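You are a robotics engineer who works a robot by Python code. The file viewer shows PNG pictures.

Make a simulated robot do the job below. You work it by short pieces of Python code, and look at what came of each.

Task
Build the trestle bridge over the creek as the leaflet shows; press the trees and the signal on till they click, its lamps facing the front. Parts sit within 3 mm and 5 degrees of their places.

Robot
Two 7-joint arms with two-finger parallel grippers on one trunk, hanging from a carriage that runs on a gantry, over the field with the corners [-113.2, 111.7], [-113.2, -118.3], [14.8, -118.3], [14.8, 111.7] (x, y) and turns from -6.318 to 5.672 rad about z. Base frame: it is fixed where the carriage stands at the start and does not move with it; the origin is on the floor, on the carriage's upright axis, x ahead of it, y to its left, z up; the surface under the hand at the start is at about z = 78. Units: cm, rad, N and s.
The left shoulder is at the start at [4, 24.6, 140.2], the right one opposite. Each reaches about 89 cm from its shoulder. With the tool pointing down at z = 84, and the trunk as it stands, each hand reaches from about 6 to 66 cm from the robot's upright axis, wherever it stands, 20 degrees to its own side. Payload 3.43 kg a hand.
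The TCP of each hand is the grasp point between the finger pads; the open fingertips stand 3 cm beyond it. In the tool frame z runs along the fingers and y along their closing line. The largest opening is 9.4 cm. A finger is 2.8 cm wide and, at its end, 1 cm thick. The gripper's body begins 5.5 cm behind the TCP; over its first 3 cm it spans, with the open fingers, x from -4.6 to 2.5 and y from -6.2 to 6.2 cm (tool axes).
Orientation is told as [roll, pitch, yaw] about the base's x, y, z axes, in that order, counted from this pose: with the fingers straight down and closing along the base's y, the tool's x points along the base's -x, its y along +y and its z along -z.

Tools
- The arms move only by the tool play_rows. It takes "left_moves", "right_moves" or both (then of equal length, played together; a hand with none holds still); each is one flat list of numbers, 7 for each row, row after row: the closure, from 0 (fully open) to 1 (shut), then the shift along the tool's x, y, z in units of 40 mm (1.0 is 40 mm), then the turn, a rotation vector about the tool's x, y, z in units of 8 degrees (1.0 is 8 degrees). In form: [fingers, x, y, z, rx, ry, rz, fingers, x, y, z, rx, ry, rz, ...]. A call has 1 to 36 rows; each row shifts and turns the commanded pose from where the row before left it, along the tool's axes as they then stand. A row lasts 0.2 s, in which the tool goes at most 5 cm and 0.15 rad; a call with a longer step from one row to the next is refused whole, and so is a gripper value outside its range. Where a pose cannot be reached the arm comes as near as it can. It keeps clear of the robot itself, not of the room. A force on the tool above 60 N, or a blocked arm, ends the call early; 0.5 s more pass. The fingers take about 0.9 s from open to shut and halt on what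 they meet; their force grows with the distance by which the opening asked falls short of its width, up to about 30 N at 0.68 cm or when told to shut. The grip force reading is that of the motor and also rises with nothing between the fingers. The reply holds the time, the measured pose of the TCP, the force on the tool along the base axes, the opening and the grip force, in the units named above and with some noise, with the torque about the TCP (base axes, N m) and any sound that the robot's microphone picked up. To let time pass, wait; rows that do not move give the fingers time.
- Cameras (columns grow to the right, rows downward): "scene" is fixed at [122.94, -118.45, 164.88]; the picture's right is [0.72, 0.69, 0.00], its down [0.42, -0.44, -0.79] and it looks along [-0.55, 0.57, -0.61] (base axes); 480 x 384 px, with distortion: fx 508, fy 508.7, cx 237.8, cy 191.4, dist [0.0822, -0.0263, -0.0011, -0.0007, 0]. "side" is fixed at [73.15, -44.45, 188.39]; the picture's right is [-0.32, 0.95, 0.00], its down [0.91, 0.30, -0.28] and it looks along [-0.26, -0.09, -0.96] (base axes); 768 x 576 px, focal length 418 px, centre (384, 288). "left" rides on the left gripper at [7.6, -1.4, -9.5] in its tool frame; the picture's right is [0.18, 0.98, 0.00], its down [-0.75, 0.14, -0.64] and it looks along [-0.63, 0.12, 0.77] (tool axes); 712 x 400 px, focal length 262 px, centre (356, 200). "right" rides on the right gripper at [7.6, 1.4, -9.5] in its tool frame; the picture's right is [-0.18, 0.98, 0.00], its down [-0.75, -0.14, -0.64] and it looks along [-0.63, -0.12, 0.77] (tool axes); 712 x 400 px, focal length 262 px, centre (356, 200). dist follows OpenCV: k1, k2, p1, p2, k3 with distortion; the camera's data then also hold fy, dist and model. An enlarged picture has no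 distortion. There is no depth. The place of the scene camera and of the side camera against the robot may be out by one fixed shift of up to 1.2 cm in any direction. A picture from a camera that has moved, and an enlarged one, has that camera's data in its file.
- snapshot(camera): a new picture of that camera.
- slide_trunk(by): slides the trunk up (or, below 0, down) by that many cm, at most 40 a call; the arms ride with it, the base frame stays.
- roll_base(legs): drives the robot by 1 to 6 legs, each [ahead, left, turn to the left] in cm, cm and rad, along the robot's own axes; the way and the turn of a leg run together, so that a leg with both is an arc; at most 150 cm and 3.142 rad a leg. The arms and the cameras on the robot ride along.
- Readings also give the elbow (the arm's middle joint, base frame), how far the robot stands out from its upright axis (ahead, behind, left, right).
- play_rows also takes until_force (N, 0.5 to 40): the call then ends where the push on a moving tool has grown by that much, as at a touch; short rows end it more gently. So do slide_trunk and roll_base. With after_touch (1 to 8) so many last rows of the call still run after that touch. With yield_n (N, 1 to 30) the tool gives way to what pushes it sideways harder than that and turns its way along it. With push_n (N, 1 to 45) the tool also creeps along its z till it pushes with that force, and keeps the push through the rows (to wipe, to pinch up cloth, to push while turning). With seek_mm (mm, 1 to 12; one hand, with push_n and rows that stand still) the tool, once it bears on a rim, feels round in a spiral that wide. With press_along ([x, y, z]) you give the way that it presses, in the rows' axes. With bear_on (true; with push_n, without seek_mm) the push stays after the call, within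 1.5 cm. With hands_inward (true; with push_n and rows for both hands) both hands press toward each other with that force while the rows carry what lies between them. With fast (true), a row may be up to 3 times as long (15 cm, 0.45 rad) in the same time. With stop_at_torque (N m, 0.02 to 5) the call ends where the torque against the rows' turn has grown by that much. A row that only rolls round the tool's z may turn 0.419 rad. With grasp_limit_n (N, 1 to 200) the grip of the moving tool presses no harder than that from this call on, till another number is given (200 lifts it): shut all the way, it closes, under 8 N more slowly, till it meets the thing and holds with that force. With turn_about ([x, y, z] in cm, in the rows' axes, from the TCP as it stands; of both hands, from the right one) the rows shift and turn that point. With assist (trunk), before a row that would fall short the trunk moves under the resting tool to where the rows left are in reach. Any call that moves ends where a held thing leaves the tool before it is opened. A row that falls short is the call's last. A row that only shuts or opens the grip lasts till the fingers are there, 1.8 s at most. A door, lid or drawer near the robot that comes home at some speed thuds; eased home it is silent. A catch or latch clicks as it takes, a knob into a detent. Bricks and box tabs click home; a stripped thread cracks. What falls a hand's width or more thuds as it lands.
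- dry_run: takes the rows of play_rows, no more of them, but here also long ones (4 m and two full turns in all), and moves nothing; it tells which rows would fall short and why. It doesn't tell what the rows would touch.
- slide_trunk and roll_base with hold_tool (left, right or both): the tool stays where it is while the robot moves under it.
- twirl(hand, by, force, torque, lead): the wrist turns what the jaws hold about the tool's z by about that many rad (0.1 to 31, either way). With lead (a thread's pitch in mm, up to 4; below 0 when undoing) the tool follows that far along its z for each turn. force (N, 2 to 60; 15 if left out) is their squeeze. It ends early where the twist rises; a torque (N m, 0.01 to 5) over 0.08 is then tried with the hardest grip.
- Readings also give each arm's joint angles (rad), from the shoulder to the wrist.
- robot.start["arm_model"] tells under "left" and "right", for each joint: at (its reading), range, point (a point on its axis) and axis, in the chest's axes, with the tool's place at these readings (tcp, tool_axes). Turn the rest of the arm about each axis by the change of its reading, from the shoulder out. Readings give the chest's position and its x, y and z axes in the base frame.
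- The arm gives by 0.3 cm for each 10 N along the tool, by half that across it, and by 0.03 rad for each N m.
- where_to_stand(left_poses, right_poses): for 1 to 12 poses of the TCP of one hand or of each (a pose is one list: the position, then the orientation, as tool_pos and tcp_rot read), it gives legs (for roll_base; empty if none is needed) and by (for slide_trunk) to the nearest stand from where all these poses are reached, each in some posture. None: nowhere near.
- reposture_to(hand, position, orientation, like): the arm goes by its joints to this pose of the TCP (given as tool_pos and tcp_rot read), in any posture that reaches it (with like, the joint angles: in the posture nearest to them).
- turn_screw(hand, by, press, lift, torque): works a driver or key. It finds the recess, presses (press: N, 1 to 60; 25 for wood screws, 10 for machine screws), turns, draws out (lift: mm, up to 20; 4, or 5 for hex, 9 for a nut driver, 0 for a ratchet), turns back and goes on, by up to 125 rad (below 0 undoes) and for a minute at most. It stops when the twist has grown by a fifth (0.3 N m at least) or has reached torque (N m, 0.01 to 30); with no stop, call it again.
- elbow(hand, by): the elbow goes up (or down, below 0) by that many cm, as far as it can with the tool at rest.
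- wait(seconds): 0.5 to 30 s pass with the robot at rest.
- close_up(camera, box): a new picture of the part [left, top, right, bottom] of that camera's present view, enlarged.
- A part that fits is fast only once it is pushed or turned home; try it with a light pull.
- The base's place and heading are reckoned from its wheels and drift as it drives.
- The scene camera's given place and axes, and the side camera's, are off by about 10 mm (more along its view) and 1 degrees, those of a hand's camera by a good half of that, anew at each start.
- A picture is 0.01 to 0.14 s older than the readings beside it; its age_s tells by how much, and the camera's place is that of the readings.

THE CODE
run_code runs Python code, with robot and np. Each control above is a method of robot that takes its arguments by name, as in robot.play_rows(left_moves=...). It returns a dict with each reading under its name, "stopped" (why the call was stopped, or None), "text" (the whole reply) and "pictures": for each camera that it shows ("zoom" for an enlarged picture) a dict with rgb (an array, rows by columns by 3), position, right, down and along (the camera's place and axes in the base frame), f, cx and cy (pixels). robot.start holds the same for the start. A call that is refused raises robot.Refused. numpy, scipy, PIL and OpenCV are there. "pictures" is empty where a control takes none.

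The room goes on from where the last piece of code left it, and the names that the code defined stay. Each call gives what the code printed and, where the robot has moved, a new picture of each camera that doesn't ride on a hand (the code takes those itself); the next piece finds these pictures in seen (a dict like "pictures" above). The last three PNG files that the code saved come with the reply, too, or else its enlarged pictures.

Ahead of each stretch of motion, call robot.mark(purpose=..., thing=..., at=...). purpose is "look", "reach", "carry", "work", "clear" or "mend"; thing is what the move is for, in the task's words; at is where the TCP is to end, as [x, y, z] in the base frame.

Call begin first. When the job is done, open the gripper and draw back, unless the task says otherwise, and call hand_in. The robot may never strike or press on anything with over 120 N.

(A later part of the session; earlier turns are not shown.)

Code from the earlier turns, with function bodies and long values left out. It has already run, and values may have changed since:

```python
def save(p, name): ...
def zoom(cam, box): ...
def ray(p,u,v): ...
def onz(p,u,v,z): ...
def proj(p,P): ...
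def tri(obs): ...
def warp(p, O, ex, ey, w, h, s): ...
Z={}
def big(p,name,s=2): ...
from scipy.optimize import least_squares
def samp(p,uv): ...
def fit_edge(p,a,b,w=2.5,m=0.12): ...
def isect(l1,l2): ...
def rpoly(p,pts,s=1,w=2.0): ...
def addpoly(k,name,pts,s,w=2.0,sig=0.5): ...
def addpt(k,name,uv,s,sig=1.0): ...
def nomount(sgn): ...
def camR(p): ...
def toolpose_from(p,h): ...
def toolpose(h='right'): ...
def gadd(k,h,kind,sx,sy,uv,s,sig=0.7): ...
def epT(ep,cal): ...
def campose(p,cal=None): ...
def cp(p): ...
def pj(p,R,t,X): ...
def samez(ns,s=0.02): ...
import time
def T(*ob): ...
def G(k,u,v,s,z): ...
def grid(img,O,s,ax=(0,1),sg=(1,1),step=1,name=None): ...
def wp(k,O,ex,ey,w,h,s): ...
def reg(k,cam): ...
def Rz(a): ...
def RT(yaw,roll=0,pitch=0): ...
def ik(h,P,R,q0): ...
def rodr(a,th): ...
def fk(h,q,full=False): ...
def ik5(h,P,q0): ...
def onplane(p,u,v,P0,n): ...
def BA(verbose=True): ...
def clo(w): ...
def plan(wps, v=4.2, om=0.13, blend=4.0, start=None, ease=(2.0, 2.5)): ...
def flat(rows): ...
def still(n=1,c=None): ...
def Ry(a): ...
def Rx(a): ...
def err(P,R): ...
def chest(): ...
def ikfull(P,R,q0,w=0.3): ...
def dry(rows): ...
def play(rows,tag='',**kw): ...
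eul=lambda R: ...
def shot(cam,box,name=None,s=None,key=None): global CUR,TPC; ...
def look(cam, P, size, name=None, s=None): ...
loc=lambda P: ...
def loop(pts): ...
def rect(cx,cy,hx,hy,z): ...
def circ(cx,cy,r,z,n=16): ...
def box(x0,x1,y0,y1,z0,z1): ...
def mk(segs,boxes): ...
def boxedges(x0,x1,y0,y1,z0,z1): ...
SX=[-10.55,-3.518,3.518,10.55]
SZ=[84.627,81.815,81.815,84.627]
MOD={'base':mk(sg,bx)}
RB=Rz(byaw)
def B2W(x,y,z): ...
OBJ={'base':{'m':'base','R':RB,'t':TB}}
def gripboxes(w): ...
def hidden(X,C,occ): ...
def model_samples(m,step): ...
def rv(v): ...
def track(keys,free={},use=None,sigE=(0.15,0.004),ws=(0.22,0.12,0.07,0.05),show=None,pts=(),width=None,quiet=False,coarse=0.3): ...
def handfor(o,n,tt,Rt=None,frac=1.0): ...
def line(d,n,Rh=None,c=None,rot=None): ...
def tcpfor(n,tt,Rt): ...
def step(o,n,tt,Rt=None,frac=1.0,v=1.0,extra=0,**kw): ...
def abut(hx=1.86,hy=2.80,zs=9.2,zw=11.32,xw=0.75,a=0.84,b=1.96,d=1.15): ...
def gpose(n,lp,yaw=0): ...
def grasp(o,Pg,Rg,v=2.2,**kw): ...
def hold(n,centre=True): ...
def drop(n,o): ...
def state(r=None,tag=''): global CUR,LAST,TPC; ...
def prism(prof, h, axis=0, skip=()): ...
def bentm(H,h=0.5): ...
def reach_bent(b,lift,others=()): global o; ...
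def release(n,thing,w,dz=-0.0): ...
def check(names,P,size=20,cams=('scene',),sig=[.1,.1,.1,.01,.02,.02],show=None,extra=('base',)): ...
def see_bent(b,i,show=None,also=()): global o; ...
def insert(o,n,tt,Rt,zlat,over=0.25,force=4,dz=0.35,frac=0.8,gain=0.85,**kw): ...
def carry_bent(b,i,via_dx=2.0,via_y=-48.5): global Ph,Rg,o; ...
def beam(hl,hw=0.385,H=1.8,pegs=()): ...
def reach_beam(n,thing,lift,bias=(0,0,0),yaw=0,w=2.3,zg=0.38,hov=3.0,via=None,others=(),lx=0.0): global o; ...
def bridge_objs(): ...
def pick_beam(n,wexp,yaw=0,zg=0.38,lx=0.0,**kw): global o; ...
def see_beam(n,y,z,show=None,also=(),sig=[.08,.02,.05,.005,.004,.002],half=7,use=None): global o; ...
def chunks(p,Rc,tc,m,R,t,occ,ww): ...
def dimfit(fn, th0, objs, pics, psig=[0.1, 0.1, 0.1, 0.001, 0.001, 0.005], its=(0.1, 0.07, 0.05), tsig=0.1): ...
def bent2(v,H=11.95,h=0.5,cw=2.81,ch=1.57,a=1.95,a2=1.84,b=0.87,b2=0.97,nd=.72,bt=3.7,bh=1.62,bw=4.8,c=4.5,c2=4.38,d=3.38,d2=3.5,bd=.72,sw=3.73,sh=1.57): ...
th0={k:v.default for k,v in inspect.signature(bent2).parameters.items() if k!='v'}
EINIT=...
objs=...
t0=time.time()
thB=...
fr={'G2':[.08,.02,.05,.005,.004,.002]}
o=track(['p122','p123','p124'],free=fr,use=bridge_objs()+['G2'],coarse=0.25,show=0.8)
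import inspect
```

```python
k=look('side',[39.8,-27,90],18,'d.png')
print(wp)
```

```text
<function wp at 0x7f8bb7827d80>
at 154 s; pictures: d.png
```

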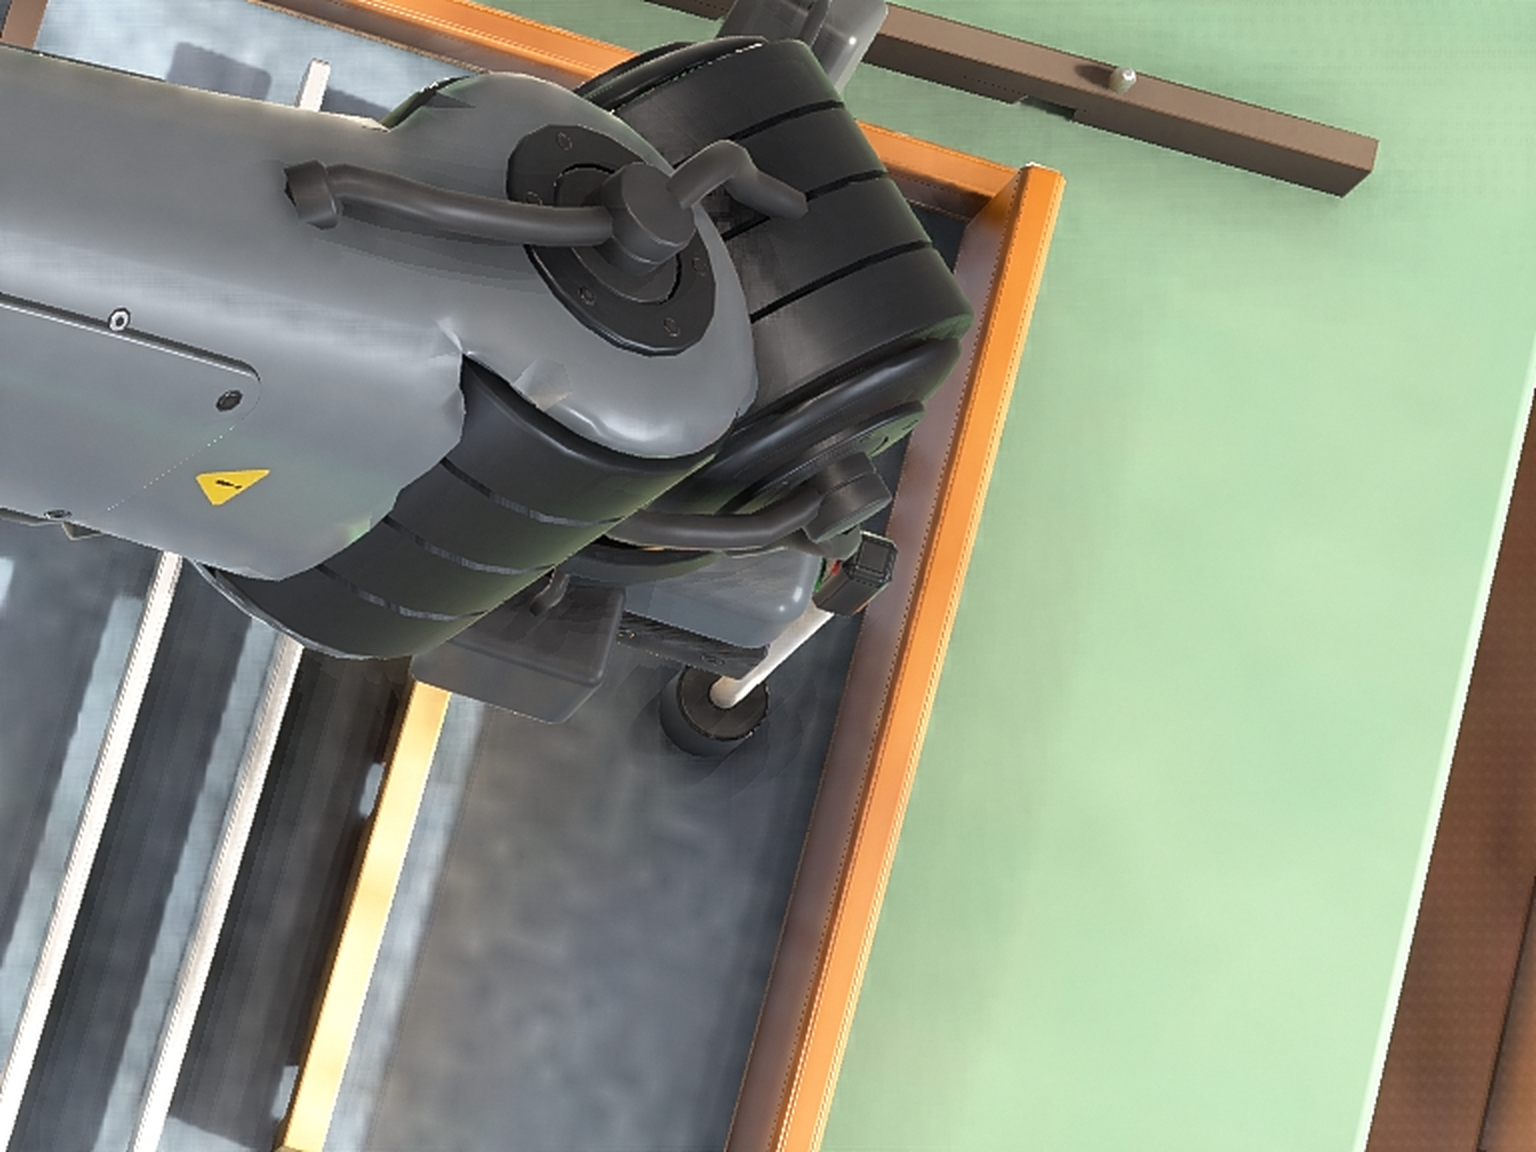

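```python
ok=pick_beam('G1',0.71)
print(ok)
k=look('side',[39.8,-27,90],18,'d.png')
```

```text
grip pos [ 40.13 -31.6   82.5 ] rpy [ 0.003  0.002 -0.001] F [-0.5, -0.4, -0.6] M [0.02, 0.04, -0.01] w 0.7 g 23.4 t 157.0
in hand [0.049 0.    3.44 ]
 fit: p133/G1:34,0.18mm p134/G1:102,0.15mm p135/G1:104,0.19mm
 hand err [ 0.01 -0.13 -0.02 -2.24 -0.88 -1.97] sd [0.1  0.09 0.11 3.73 3.19 2.5 ]
 G1: moved [ 0.03  0.    0.06  3.76 -0.48 -1.51] sd [0.07 0.01 0.08 5.46 3.26 2.34] | in base frame [-7.51 30.   79.11] rpy mrad [ 1.5 -2.4 -4.5]
[0.015 0.    3.379] [ 0.4 -3.4  0. ]
True
at 157 s; pictures: scene, side, b.png, c.png, d.png
```

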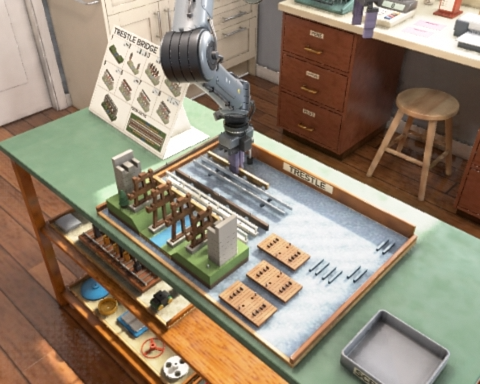

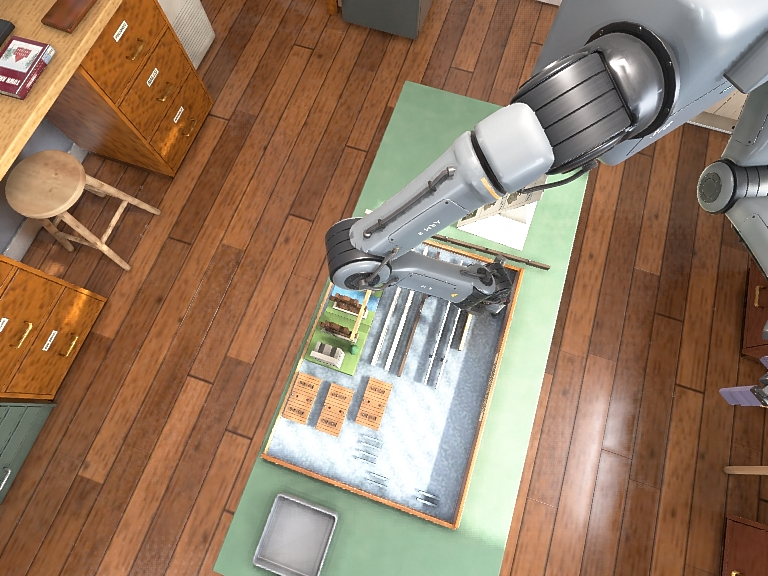

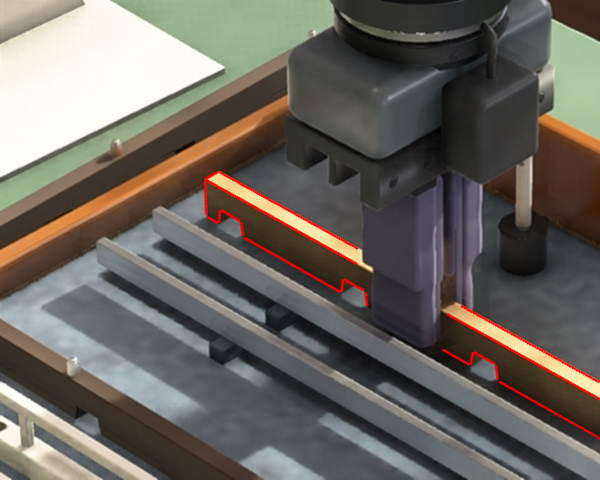

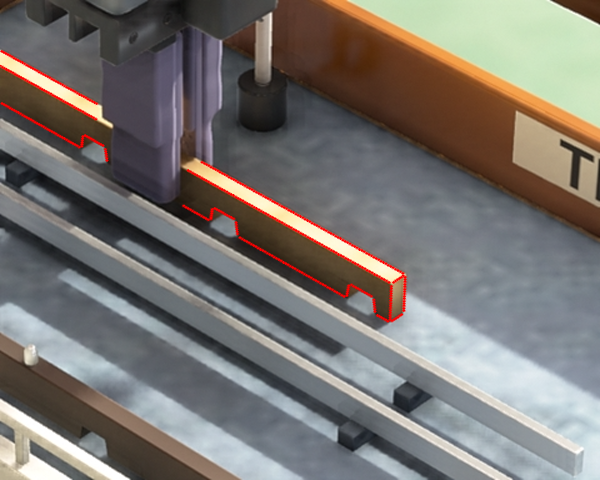

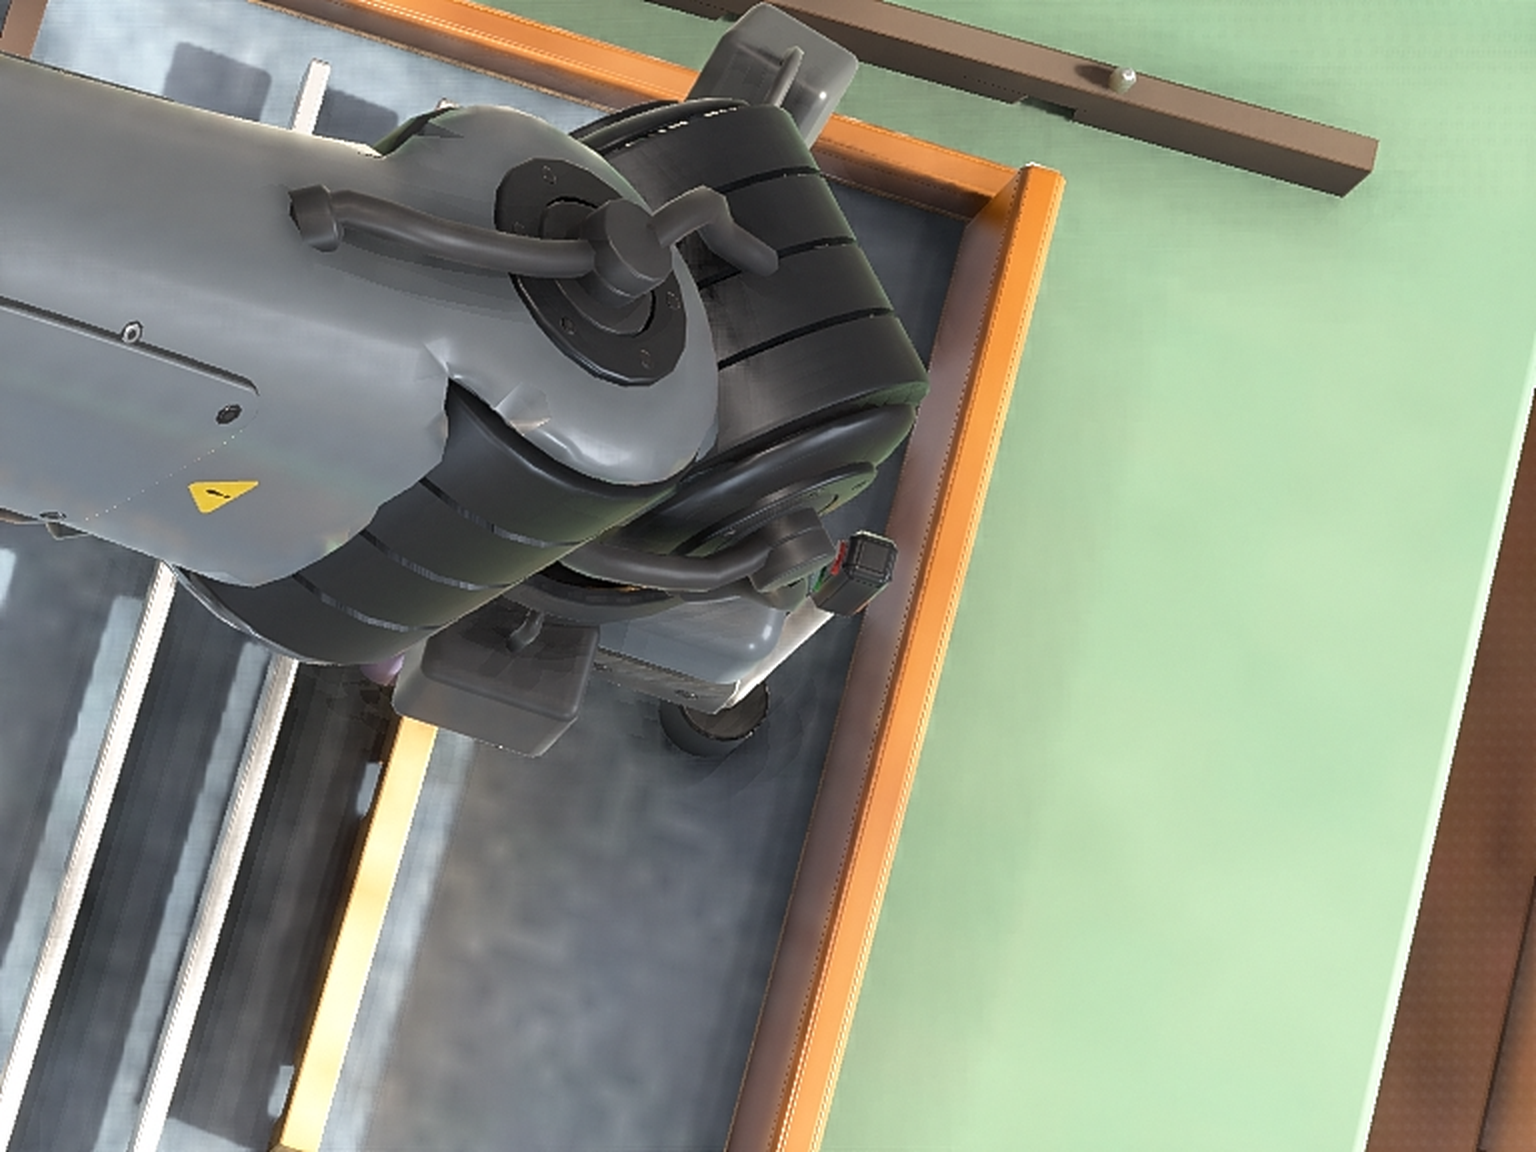

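```python
print(np.round(np.array(MOD['bentT']['segs']).reshape(-1,3)[np.array(MOD['bentT']['segs']).reshape(-1,3)[:,2]>np.array(MOD['bentT']['segs']).reshape(-1,3)[:,2].max()-0.05][:,1].max(),2))
Ph,Rh=tcpfor('G1',B2W(0,-3.93+0.10,89.6),RB)
P1=CUR[0]+[0,-0.6,4.5]
wps=[(P1,),([45.5,-47,98.5],),([Ph[0],Ph[1]-0.5,99.3],Rh),(Ph+[0,-0.35,2.2],),(Ph,)]
rows=plan(wps,blend=[2.5,6,3.0,1.0]); print(len(rows))
robot.mark(purpose='carry',thing='side brace',at=(Ph-[0,0,2.1]).round(1).tolist())
play(rows); err(Ph,Rh); print(LAST['right_joint angles'])
see_beam('G1',-3.9,89,show=1.2)
```

```text
2.79
14
 pos [ 47.48 -65.51  93.06] rpy [-0.    -0.003 -0.001] F [0.4, 0.2, 0.3] M [0.02, 0.02, 0.02] w 0.7 g 23.8 t 160.3
  err pos [-0.223  0.037  0.084] rot mrad [ 0.1 -6.3 -2.2]
[-0.798, 1.55, -1.304, 1.815, 0.546, -0.227, 2.325]
 fit: p137/base:84,0.06mm p137/B1:158,0.12mm p137/B3:95,0.14mm p137/G2:53,0.22mm p137/G1:38,0.16mm p138/base:59,0.14mm p138/A1:56,0.17mm p138/B1:60,0.11mm p138/B2:41,0.13mm p138/B3:97,0.10mm p138/G2:24,0.24mm p138/G1:89,0.13mm p139/base:122,0.09mm p139/A2:82,0.13mm p139/B1:61,0.14mm p139/B2:27,0.21mm p139/B3:149,0.11mm p139/B4:146,0.22mm p139/G2:64,0.28mm p139/G1:94,0.13mm
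 hand err [-0.   -0.18 -0.06  2.95 -0.09 -1.34] sd [0.01 0.01 0.01 1.02 0.61 0.8 ]
 G1: moved [ 0.17  0.01 -0.08 -0.36  0.62  0.51] sd [0.02 0.01 0.02 3.38 1.46 1.05] | in base frame [-0.04 -3.95 89.54] rpy mrad [ 2.7 -5.8 -3. ]
  ends [array([-12.04,  -3.92,  89.47]), array([11.96, -3.99, 89.61])]
at 160 s; pictures: scene, side, a.png, b.png, c.png
```

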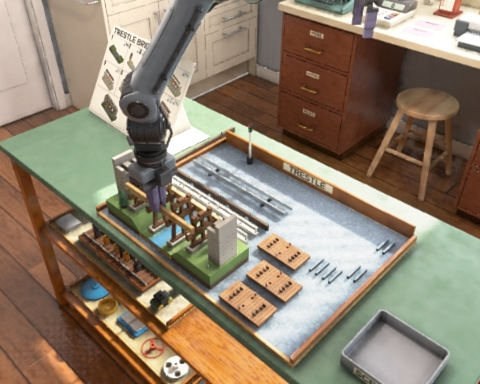

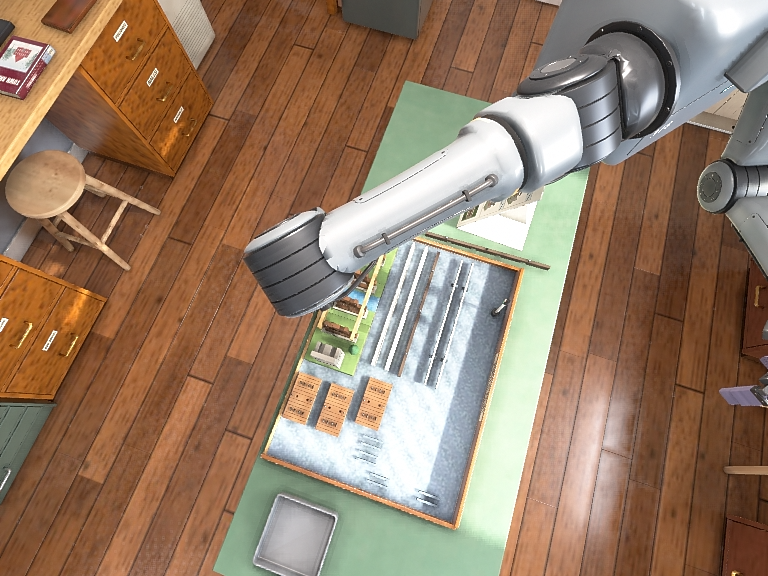

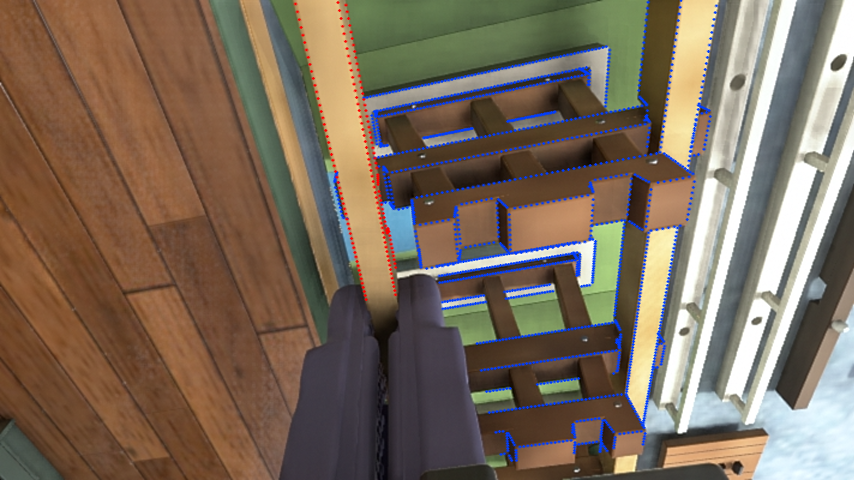

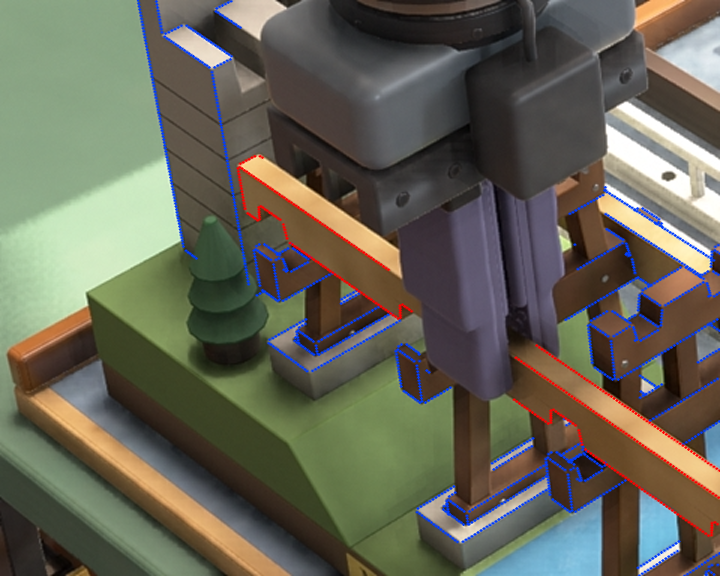

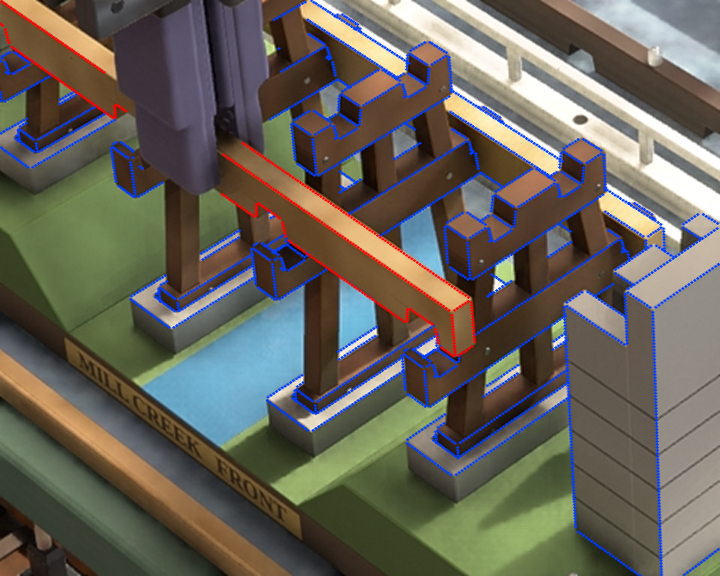

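```python
r=insert(o,'G1',B2W(0.02,-3.93,87.43),RB,89.2,force=3.5)
see_beam('G1',-3.9,89,show=1.2)
```

```text
aim [ 0.01 -3.93]
insert pos [ 47.6  -65.66  91.78] rpy [-0.001  0.007 -0.001] F [0.1, 0.8, 0.8] M [0.0, -0.08, 0.02] w 0.7 g 22.8 t 162.0 | stopped in row 6 (right hand): the force on the tool changed by as much as was asked; the commanded pose now l
 fit: p140/base:79,0.08mm p140/B1:156,0.13mm p140/B3:63,0.16mm p140/G2:51,0.21mm p140/G1:38,0.16mm p141/base:53,0.16mm p141/A1:56,0.15mm p141/B1:50,0.13mm p141/B2:27,0.20mm p141/B3:95,0.13mm p141/G2:21,0.29mm p141/G1:86,0.14mm p142/base:114,0.09mm p142/A2:82,0.14mm p142/B1:49,0.13mm p142/B2:13,0.14mm p142/B3:146,0.12mm p142/B4:141,0.16mm p142/G2:59,0.35mm p142/G1:94,0.16mm
 hand err [-0.12 -0.13 -0.2   2.39  0.37 -1.1 ] sd [0.01 0.01 0.01 1.1  0.63 0.88]
 G1: moved [-0.02 -0.   -0.02  0.52 -4.35 -0.09] sd [0.02 0.01 0.02 3.41 1.59 1.11] | in base frame [-0.09 -4.06 88.1 ] rpy mrad [ 1.6 -0.  -2.8]
  ends [array([-12.09,  -4.02,  88.1 ]), array([11.91, -4.09, 88.1 ])]
at 162 s; pictures: scene, side, a.png, b.png, c.png
```

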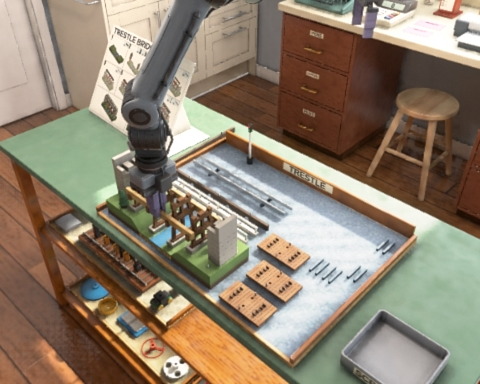

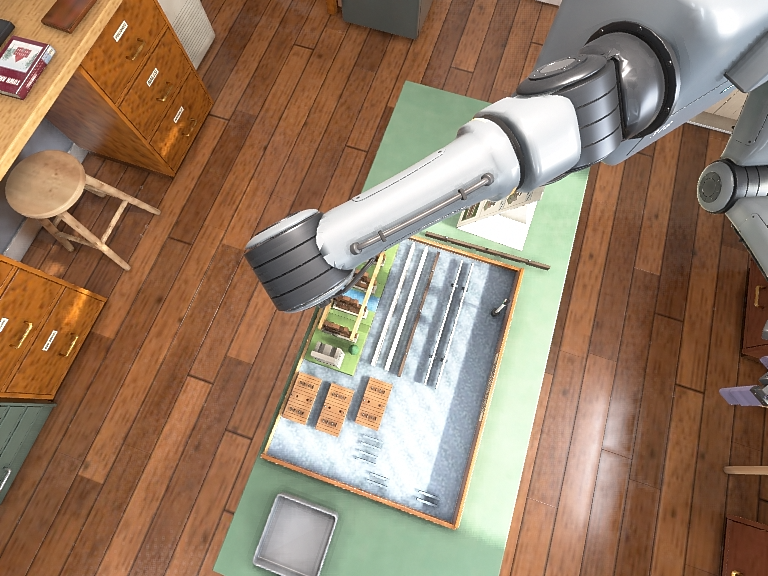

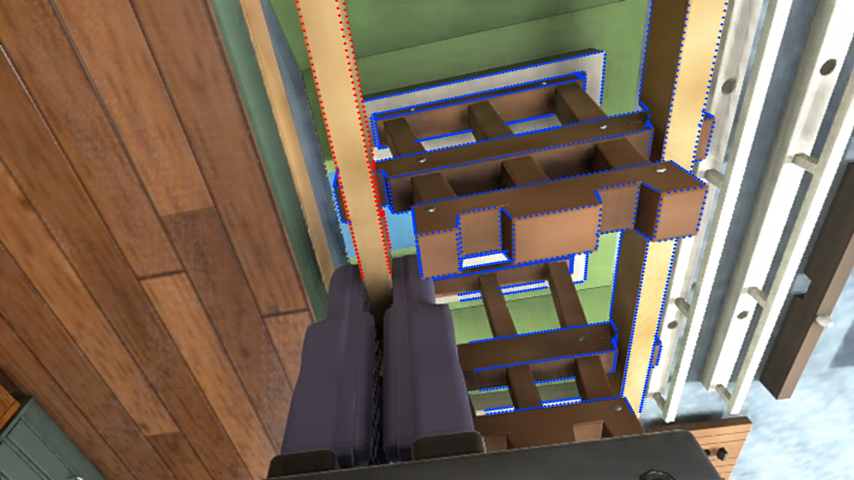

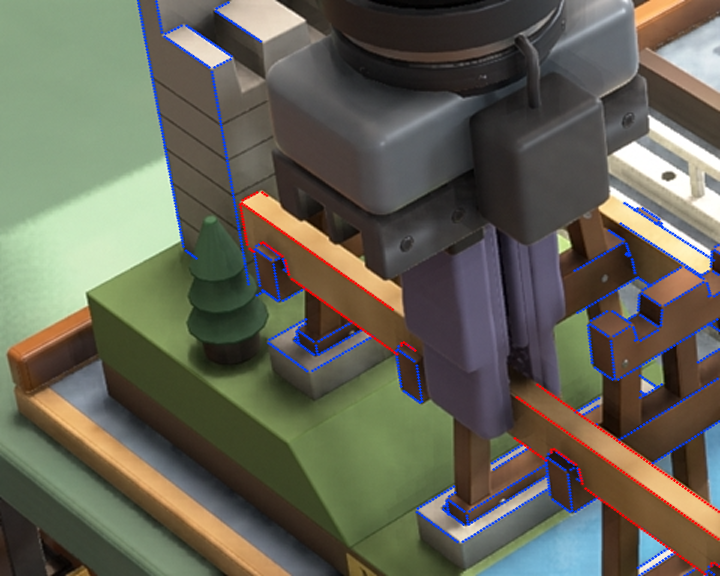

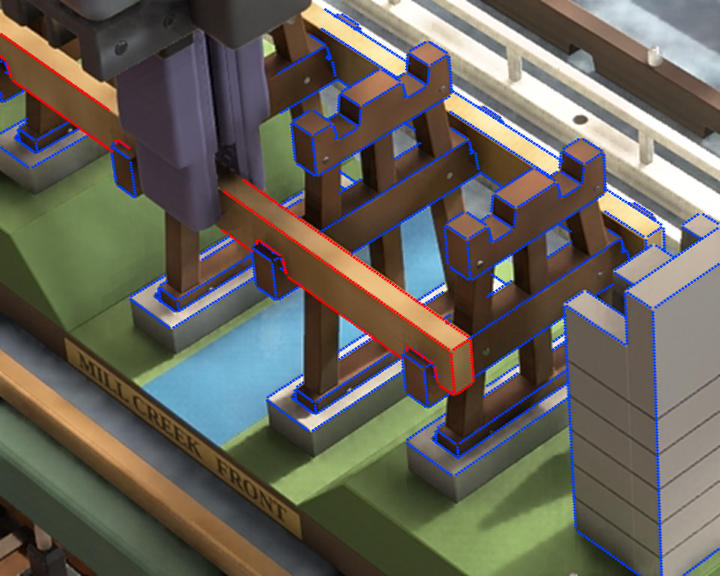

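```python
r=insert(o,'G1',B2W(0.02,-3.92,87.43),RB,88.15,force=4,gain=1.0,dz=0.25)
see_beam('G1',-3.9,89,show=1.2)
```

```text
aim [ 0.02 -3.92]
insert pos [ 47.62 -65.44  91.02] rpy [-0.001  0.008  0.008] F [-0.6, -0.3, 0.8] M [-0.02, -0.01, -0.07] w 0.7 g 23.4 t 163.8 | stopped in row 5 (right hand): the force on the tool changed by as much as was asked; the commanded pose now l
 fit: p143/base:87,0.07mm p143/B1:156,0.17mm p143/B3:49,0.15mm p143/B4:1,0.01mm p143/G2:51,0.22mm p143/G1:37,0.17mm p144/base:47,0.16mm p144/A1:57,0.15mm p144/B1:41,0.14mm p144/B2:26,0.37mm p144/B3:92,0.15mm p144/G2:20,0.41mm p144/G1:74,0.13mm p145/base:107,0.08mm p145/A2:82,0.13mm p145/B1:41,0.15mm p145/B2:11,0.26mm p145/B3:144,0.15mm p145/B4:130,0.37mm p145/G2:59,0.38mm p145/G1:89,0.14mm
 hand err [-0.04 -0.19 -0.14  2.37 -1.21 -2.26] sd [0.01 0.01 0.01 1.13 0.63 0.9 ]
 G1: moved [-0.02  0.   -0.02  0.58 -0.59  0.42] sd [0.02 0.01 0.02 3.48 1.58 1.12] | in base frame [-0.01 -3.9  87.38] rpy mrad [ 2.9 -1.3  5.3]
  ends [array([-12.01,  -3.96,  87.36]), array([11.99, -3.83, 87.4 ])]
at 164 s; pictures: scene, side, a.png, b.png, c.png
```

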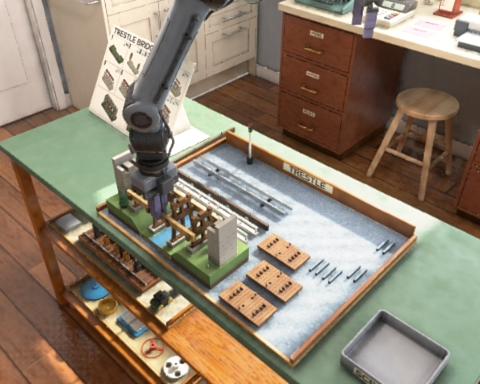

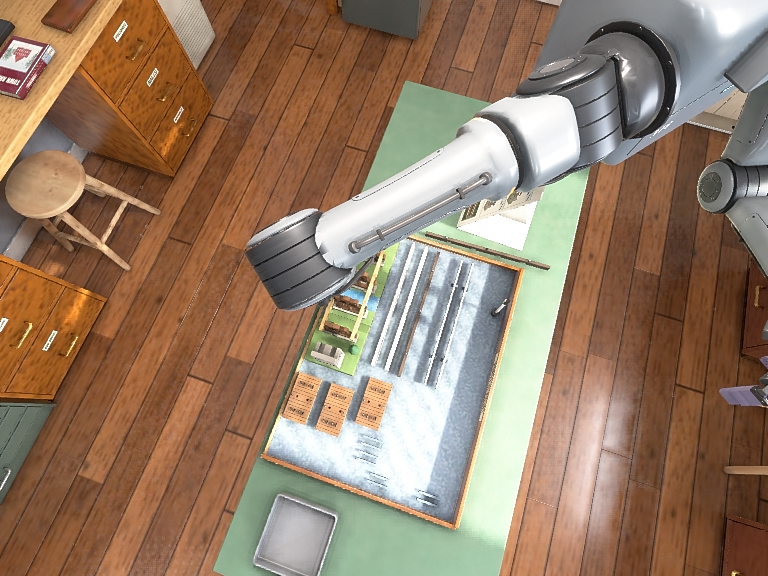

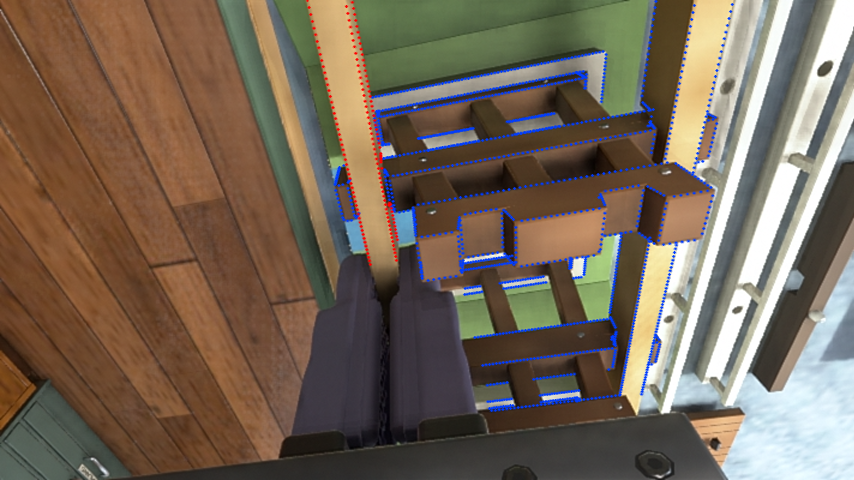

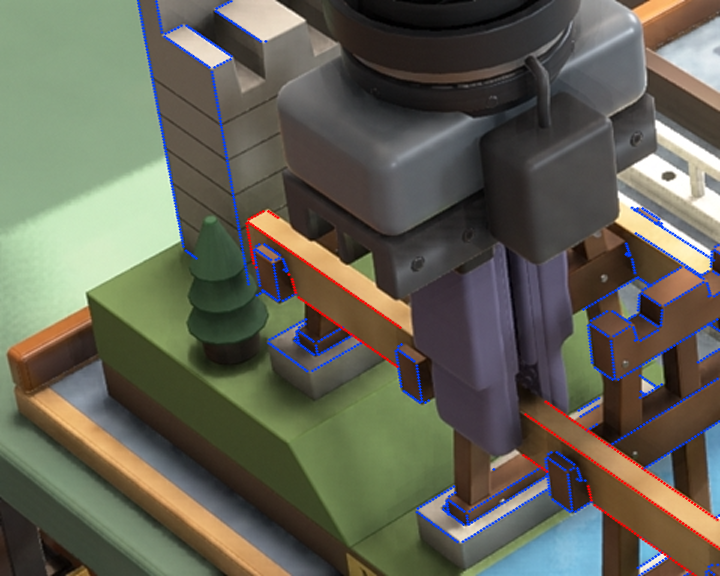

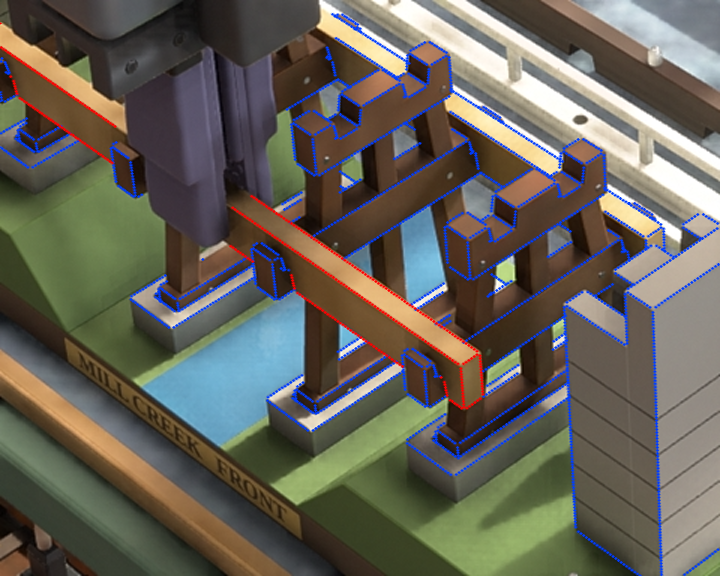

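```python
release('G1','side brace',2.3)
reach_beam('S1','stringer',6.8,via=[46.8,-53,97.5])
print(o['hand'][0], gpose('S1',[0,0,3.38])[0])
```

```text
open pos [ 47.73 -65.46  90.91] rpy [-0.001  0.006  0.005] F [0.4, -0.5, 0.4] M [0.0, 0.0, -0.03] w 2.27 g 0.1 t 164.6
11
 pos [ 45.75 -44.4   85.28] rpy [-0.006  0.001 -0.002] F [-0.9, -0.4, -0.5] M [-0.05, -0.02, 0.02] w 2.27 g 0.0 t 167.0
  err pos [ 0.039  0.055 -0.121] rot mrad [-6.3  0.6 -3. ]
[-0.497, 1.269, -1.005, 1.941, -0.063, -0.637, 2.342]
 fit: p146/S1:70,0.10mm p147/S1:140,0.17mm p148/S1:147,0.16mm
 hand err [ 0.1  -0.01  0.22  1.8  -0.35  0.33] sd [0.1  0.03 0.12 3.49 3.95 1.33]
 S1: moved [-0.01  0.    0.   -0.    0.    0.09] sd [0.02 0.01 0.02 0.   0.   0.38] | in base frame [-1.94 17.27 79.03] rpy mrad [-0.  -0.6 -0.4]
[ 45.848 -44.401  85.5  ] [ 45.702 -44.446  82.409]
at 167 s; pictures: scene, side, a.png, b.png, c.png
```

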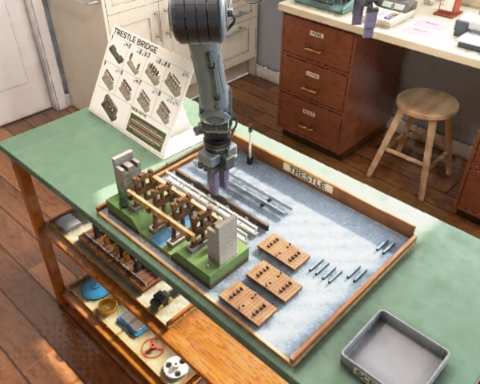

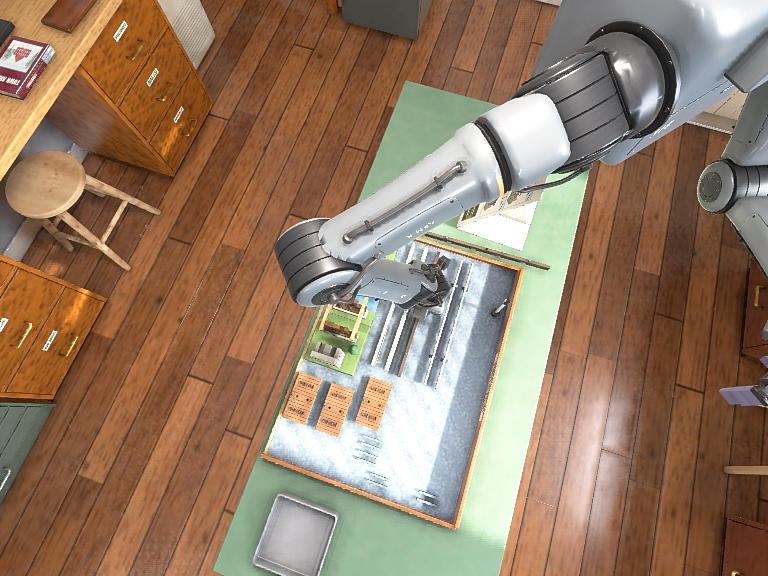

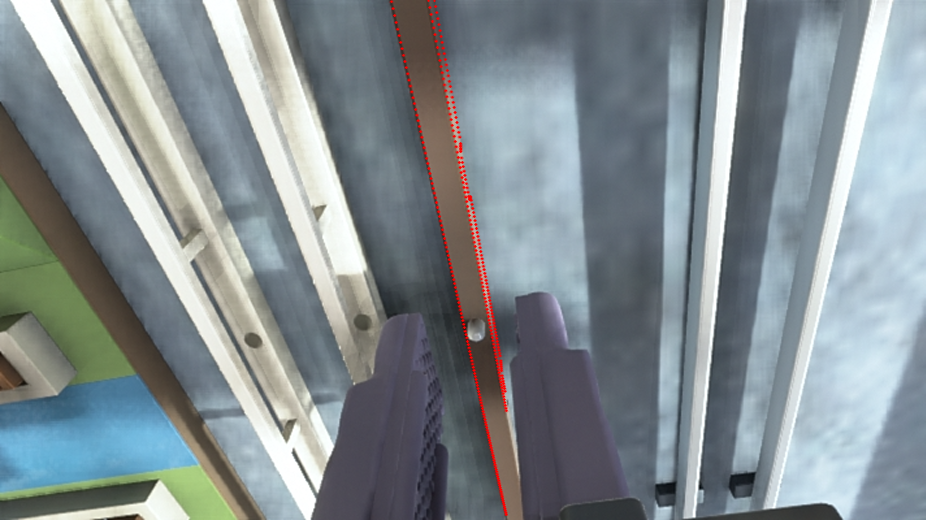

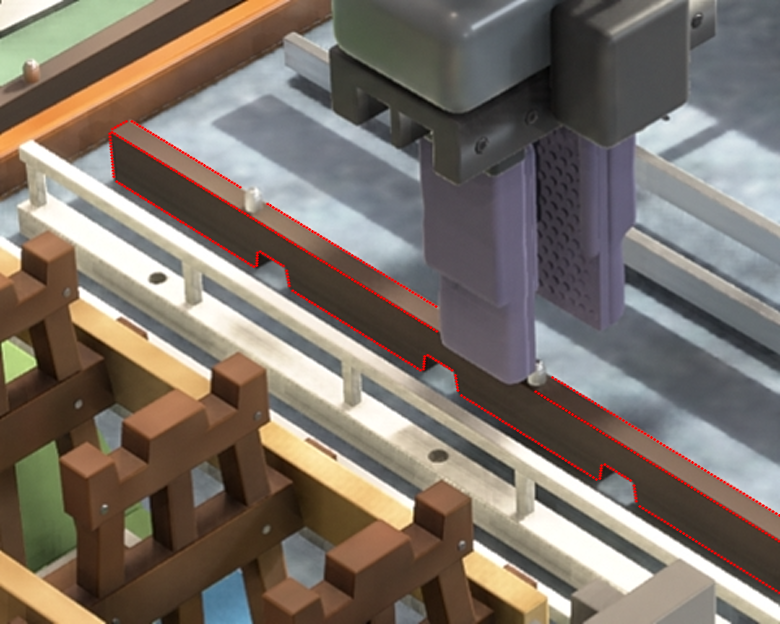

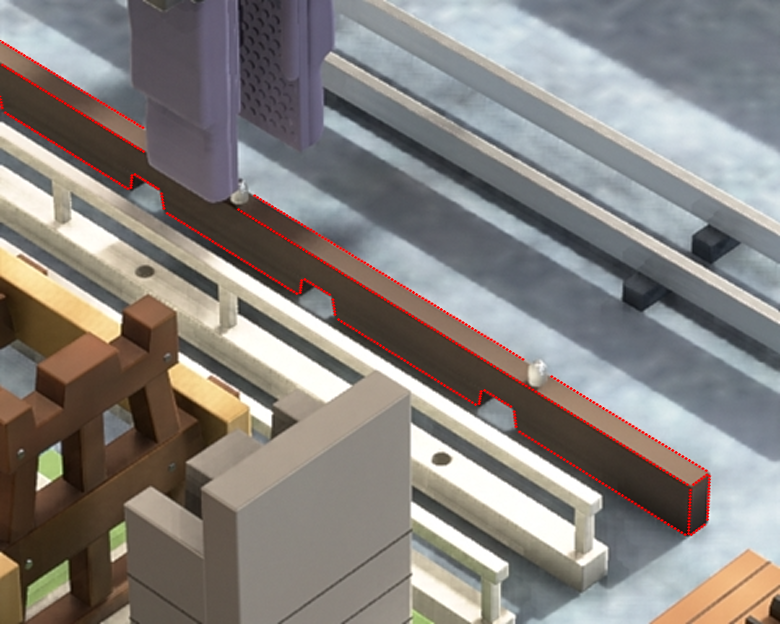

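```python
KR1=[shot('right',[0,0,712,400]),shot('right',[60,0,360,300]),shot('right',[380,0,712,330])]; KR1E=(o['hand'],o['rep']); print(KR1)
ok=pick_beam('S1',0.71,zg=0.45)
print(ok)
KR2=[shot('right',[0,0,712,400]),shot('right',[0,0,360,330],'d.png'),shot('right',[380,0,712,330])]; KR2E=(o['hand'],o['rep']); print(KR2)
```

```text
['p149', 'p150', 'p151']
grip pos [ 45.5  -44.4   82.46] rpy [ 0.002 -0.006  0.008] F [-0.6, 0.2, 0.5] M [0.04, -0.03, 0.02] w 0.71 g 15.9 t 169.6
in hand [-0.179  0.     3.429]
 fit: p152/S1:35,0.08mm p153/S1:120,0.14mm p154/S1:129,0.11mm
 hand err [-0.01 -0.06 -0.04 -3.49  0.3   1.1 ] sd [0.1  0.08 0.11 3.64 3.18 2.35]
 S1: moved [-0.01 -0.01  0.01 -6.93  0.9   4.2 ] sd [0.08 0.01 0.08 4.84 3.24 2.24] | in base frame [-1.96 17.24 79.  ] rpy mrad [-10.4   0.6   4.9]
[-0.17  -0.012  3.423] [-8.7  6.7 -2.9]
True
['p155', 'p156', 'p157']
at 170 s; pictures: scene, side, b.png, c.png, d.png
```

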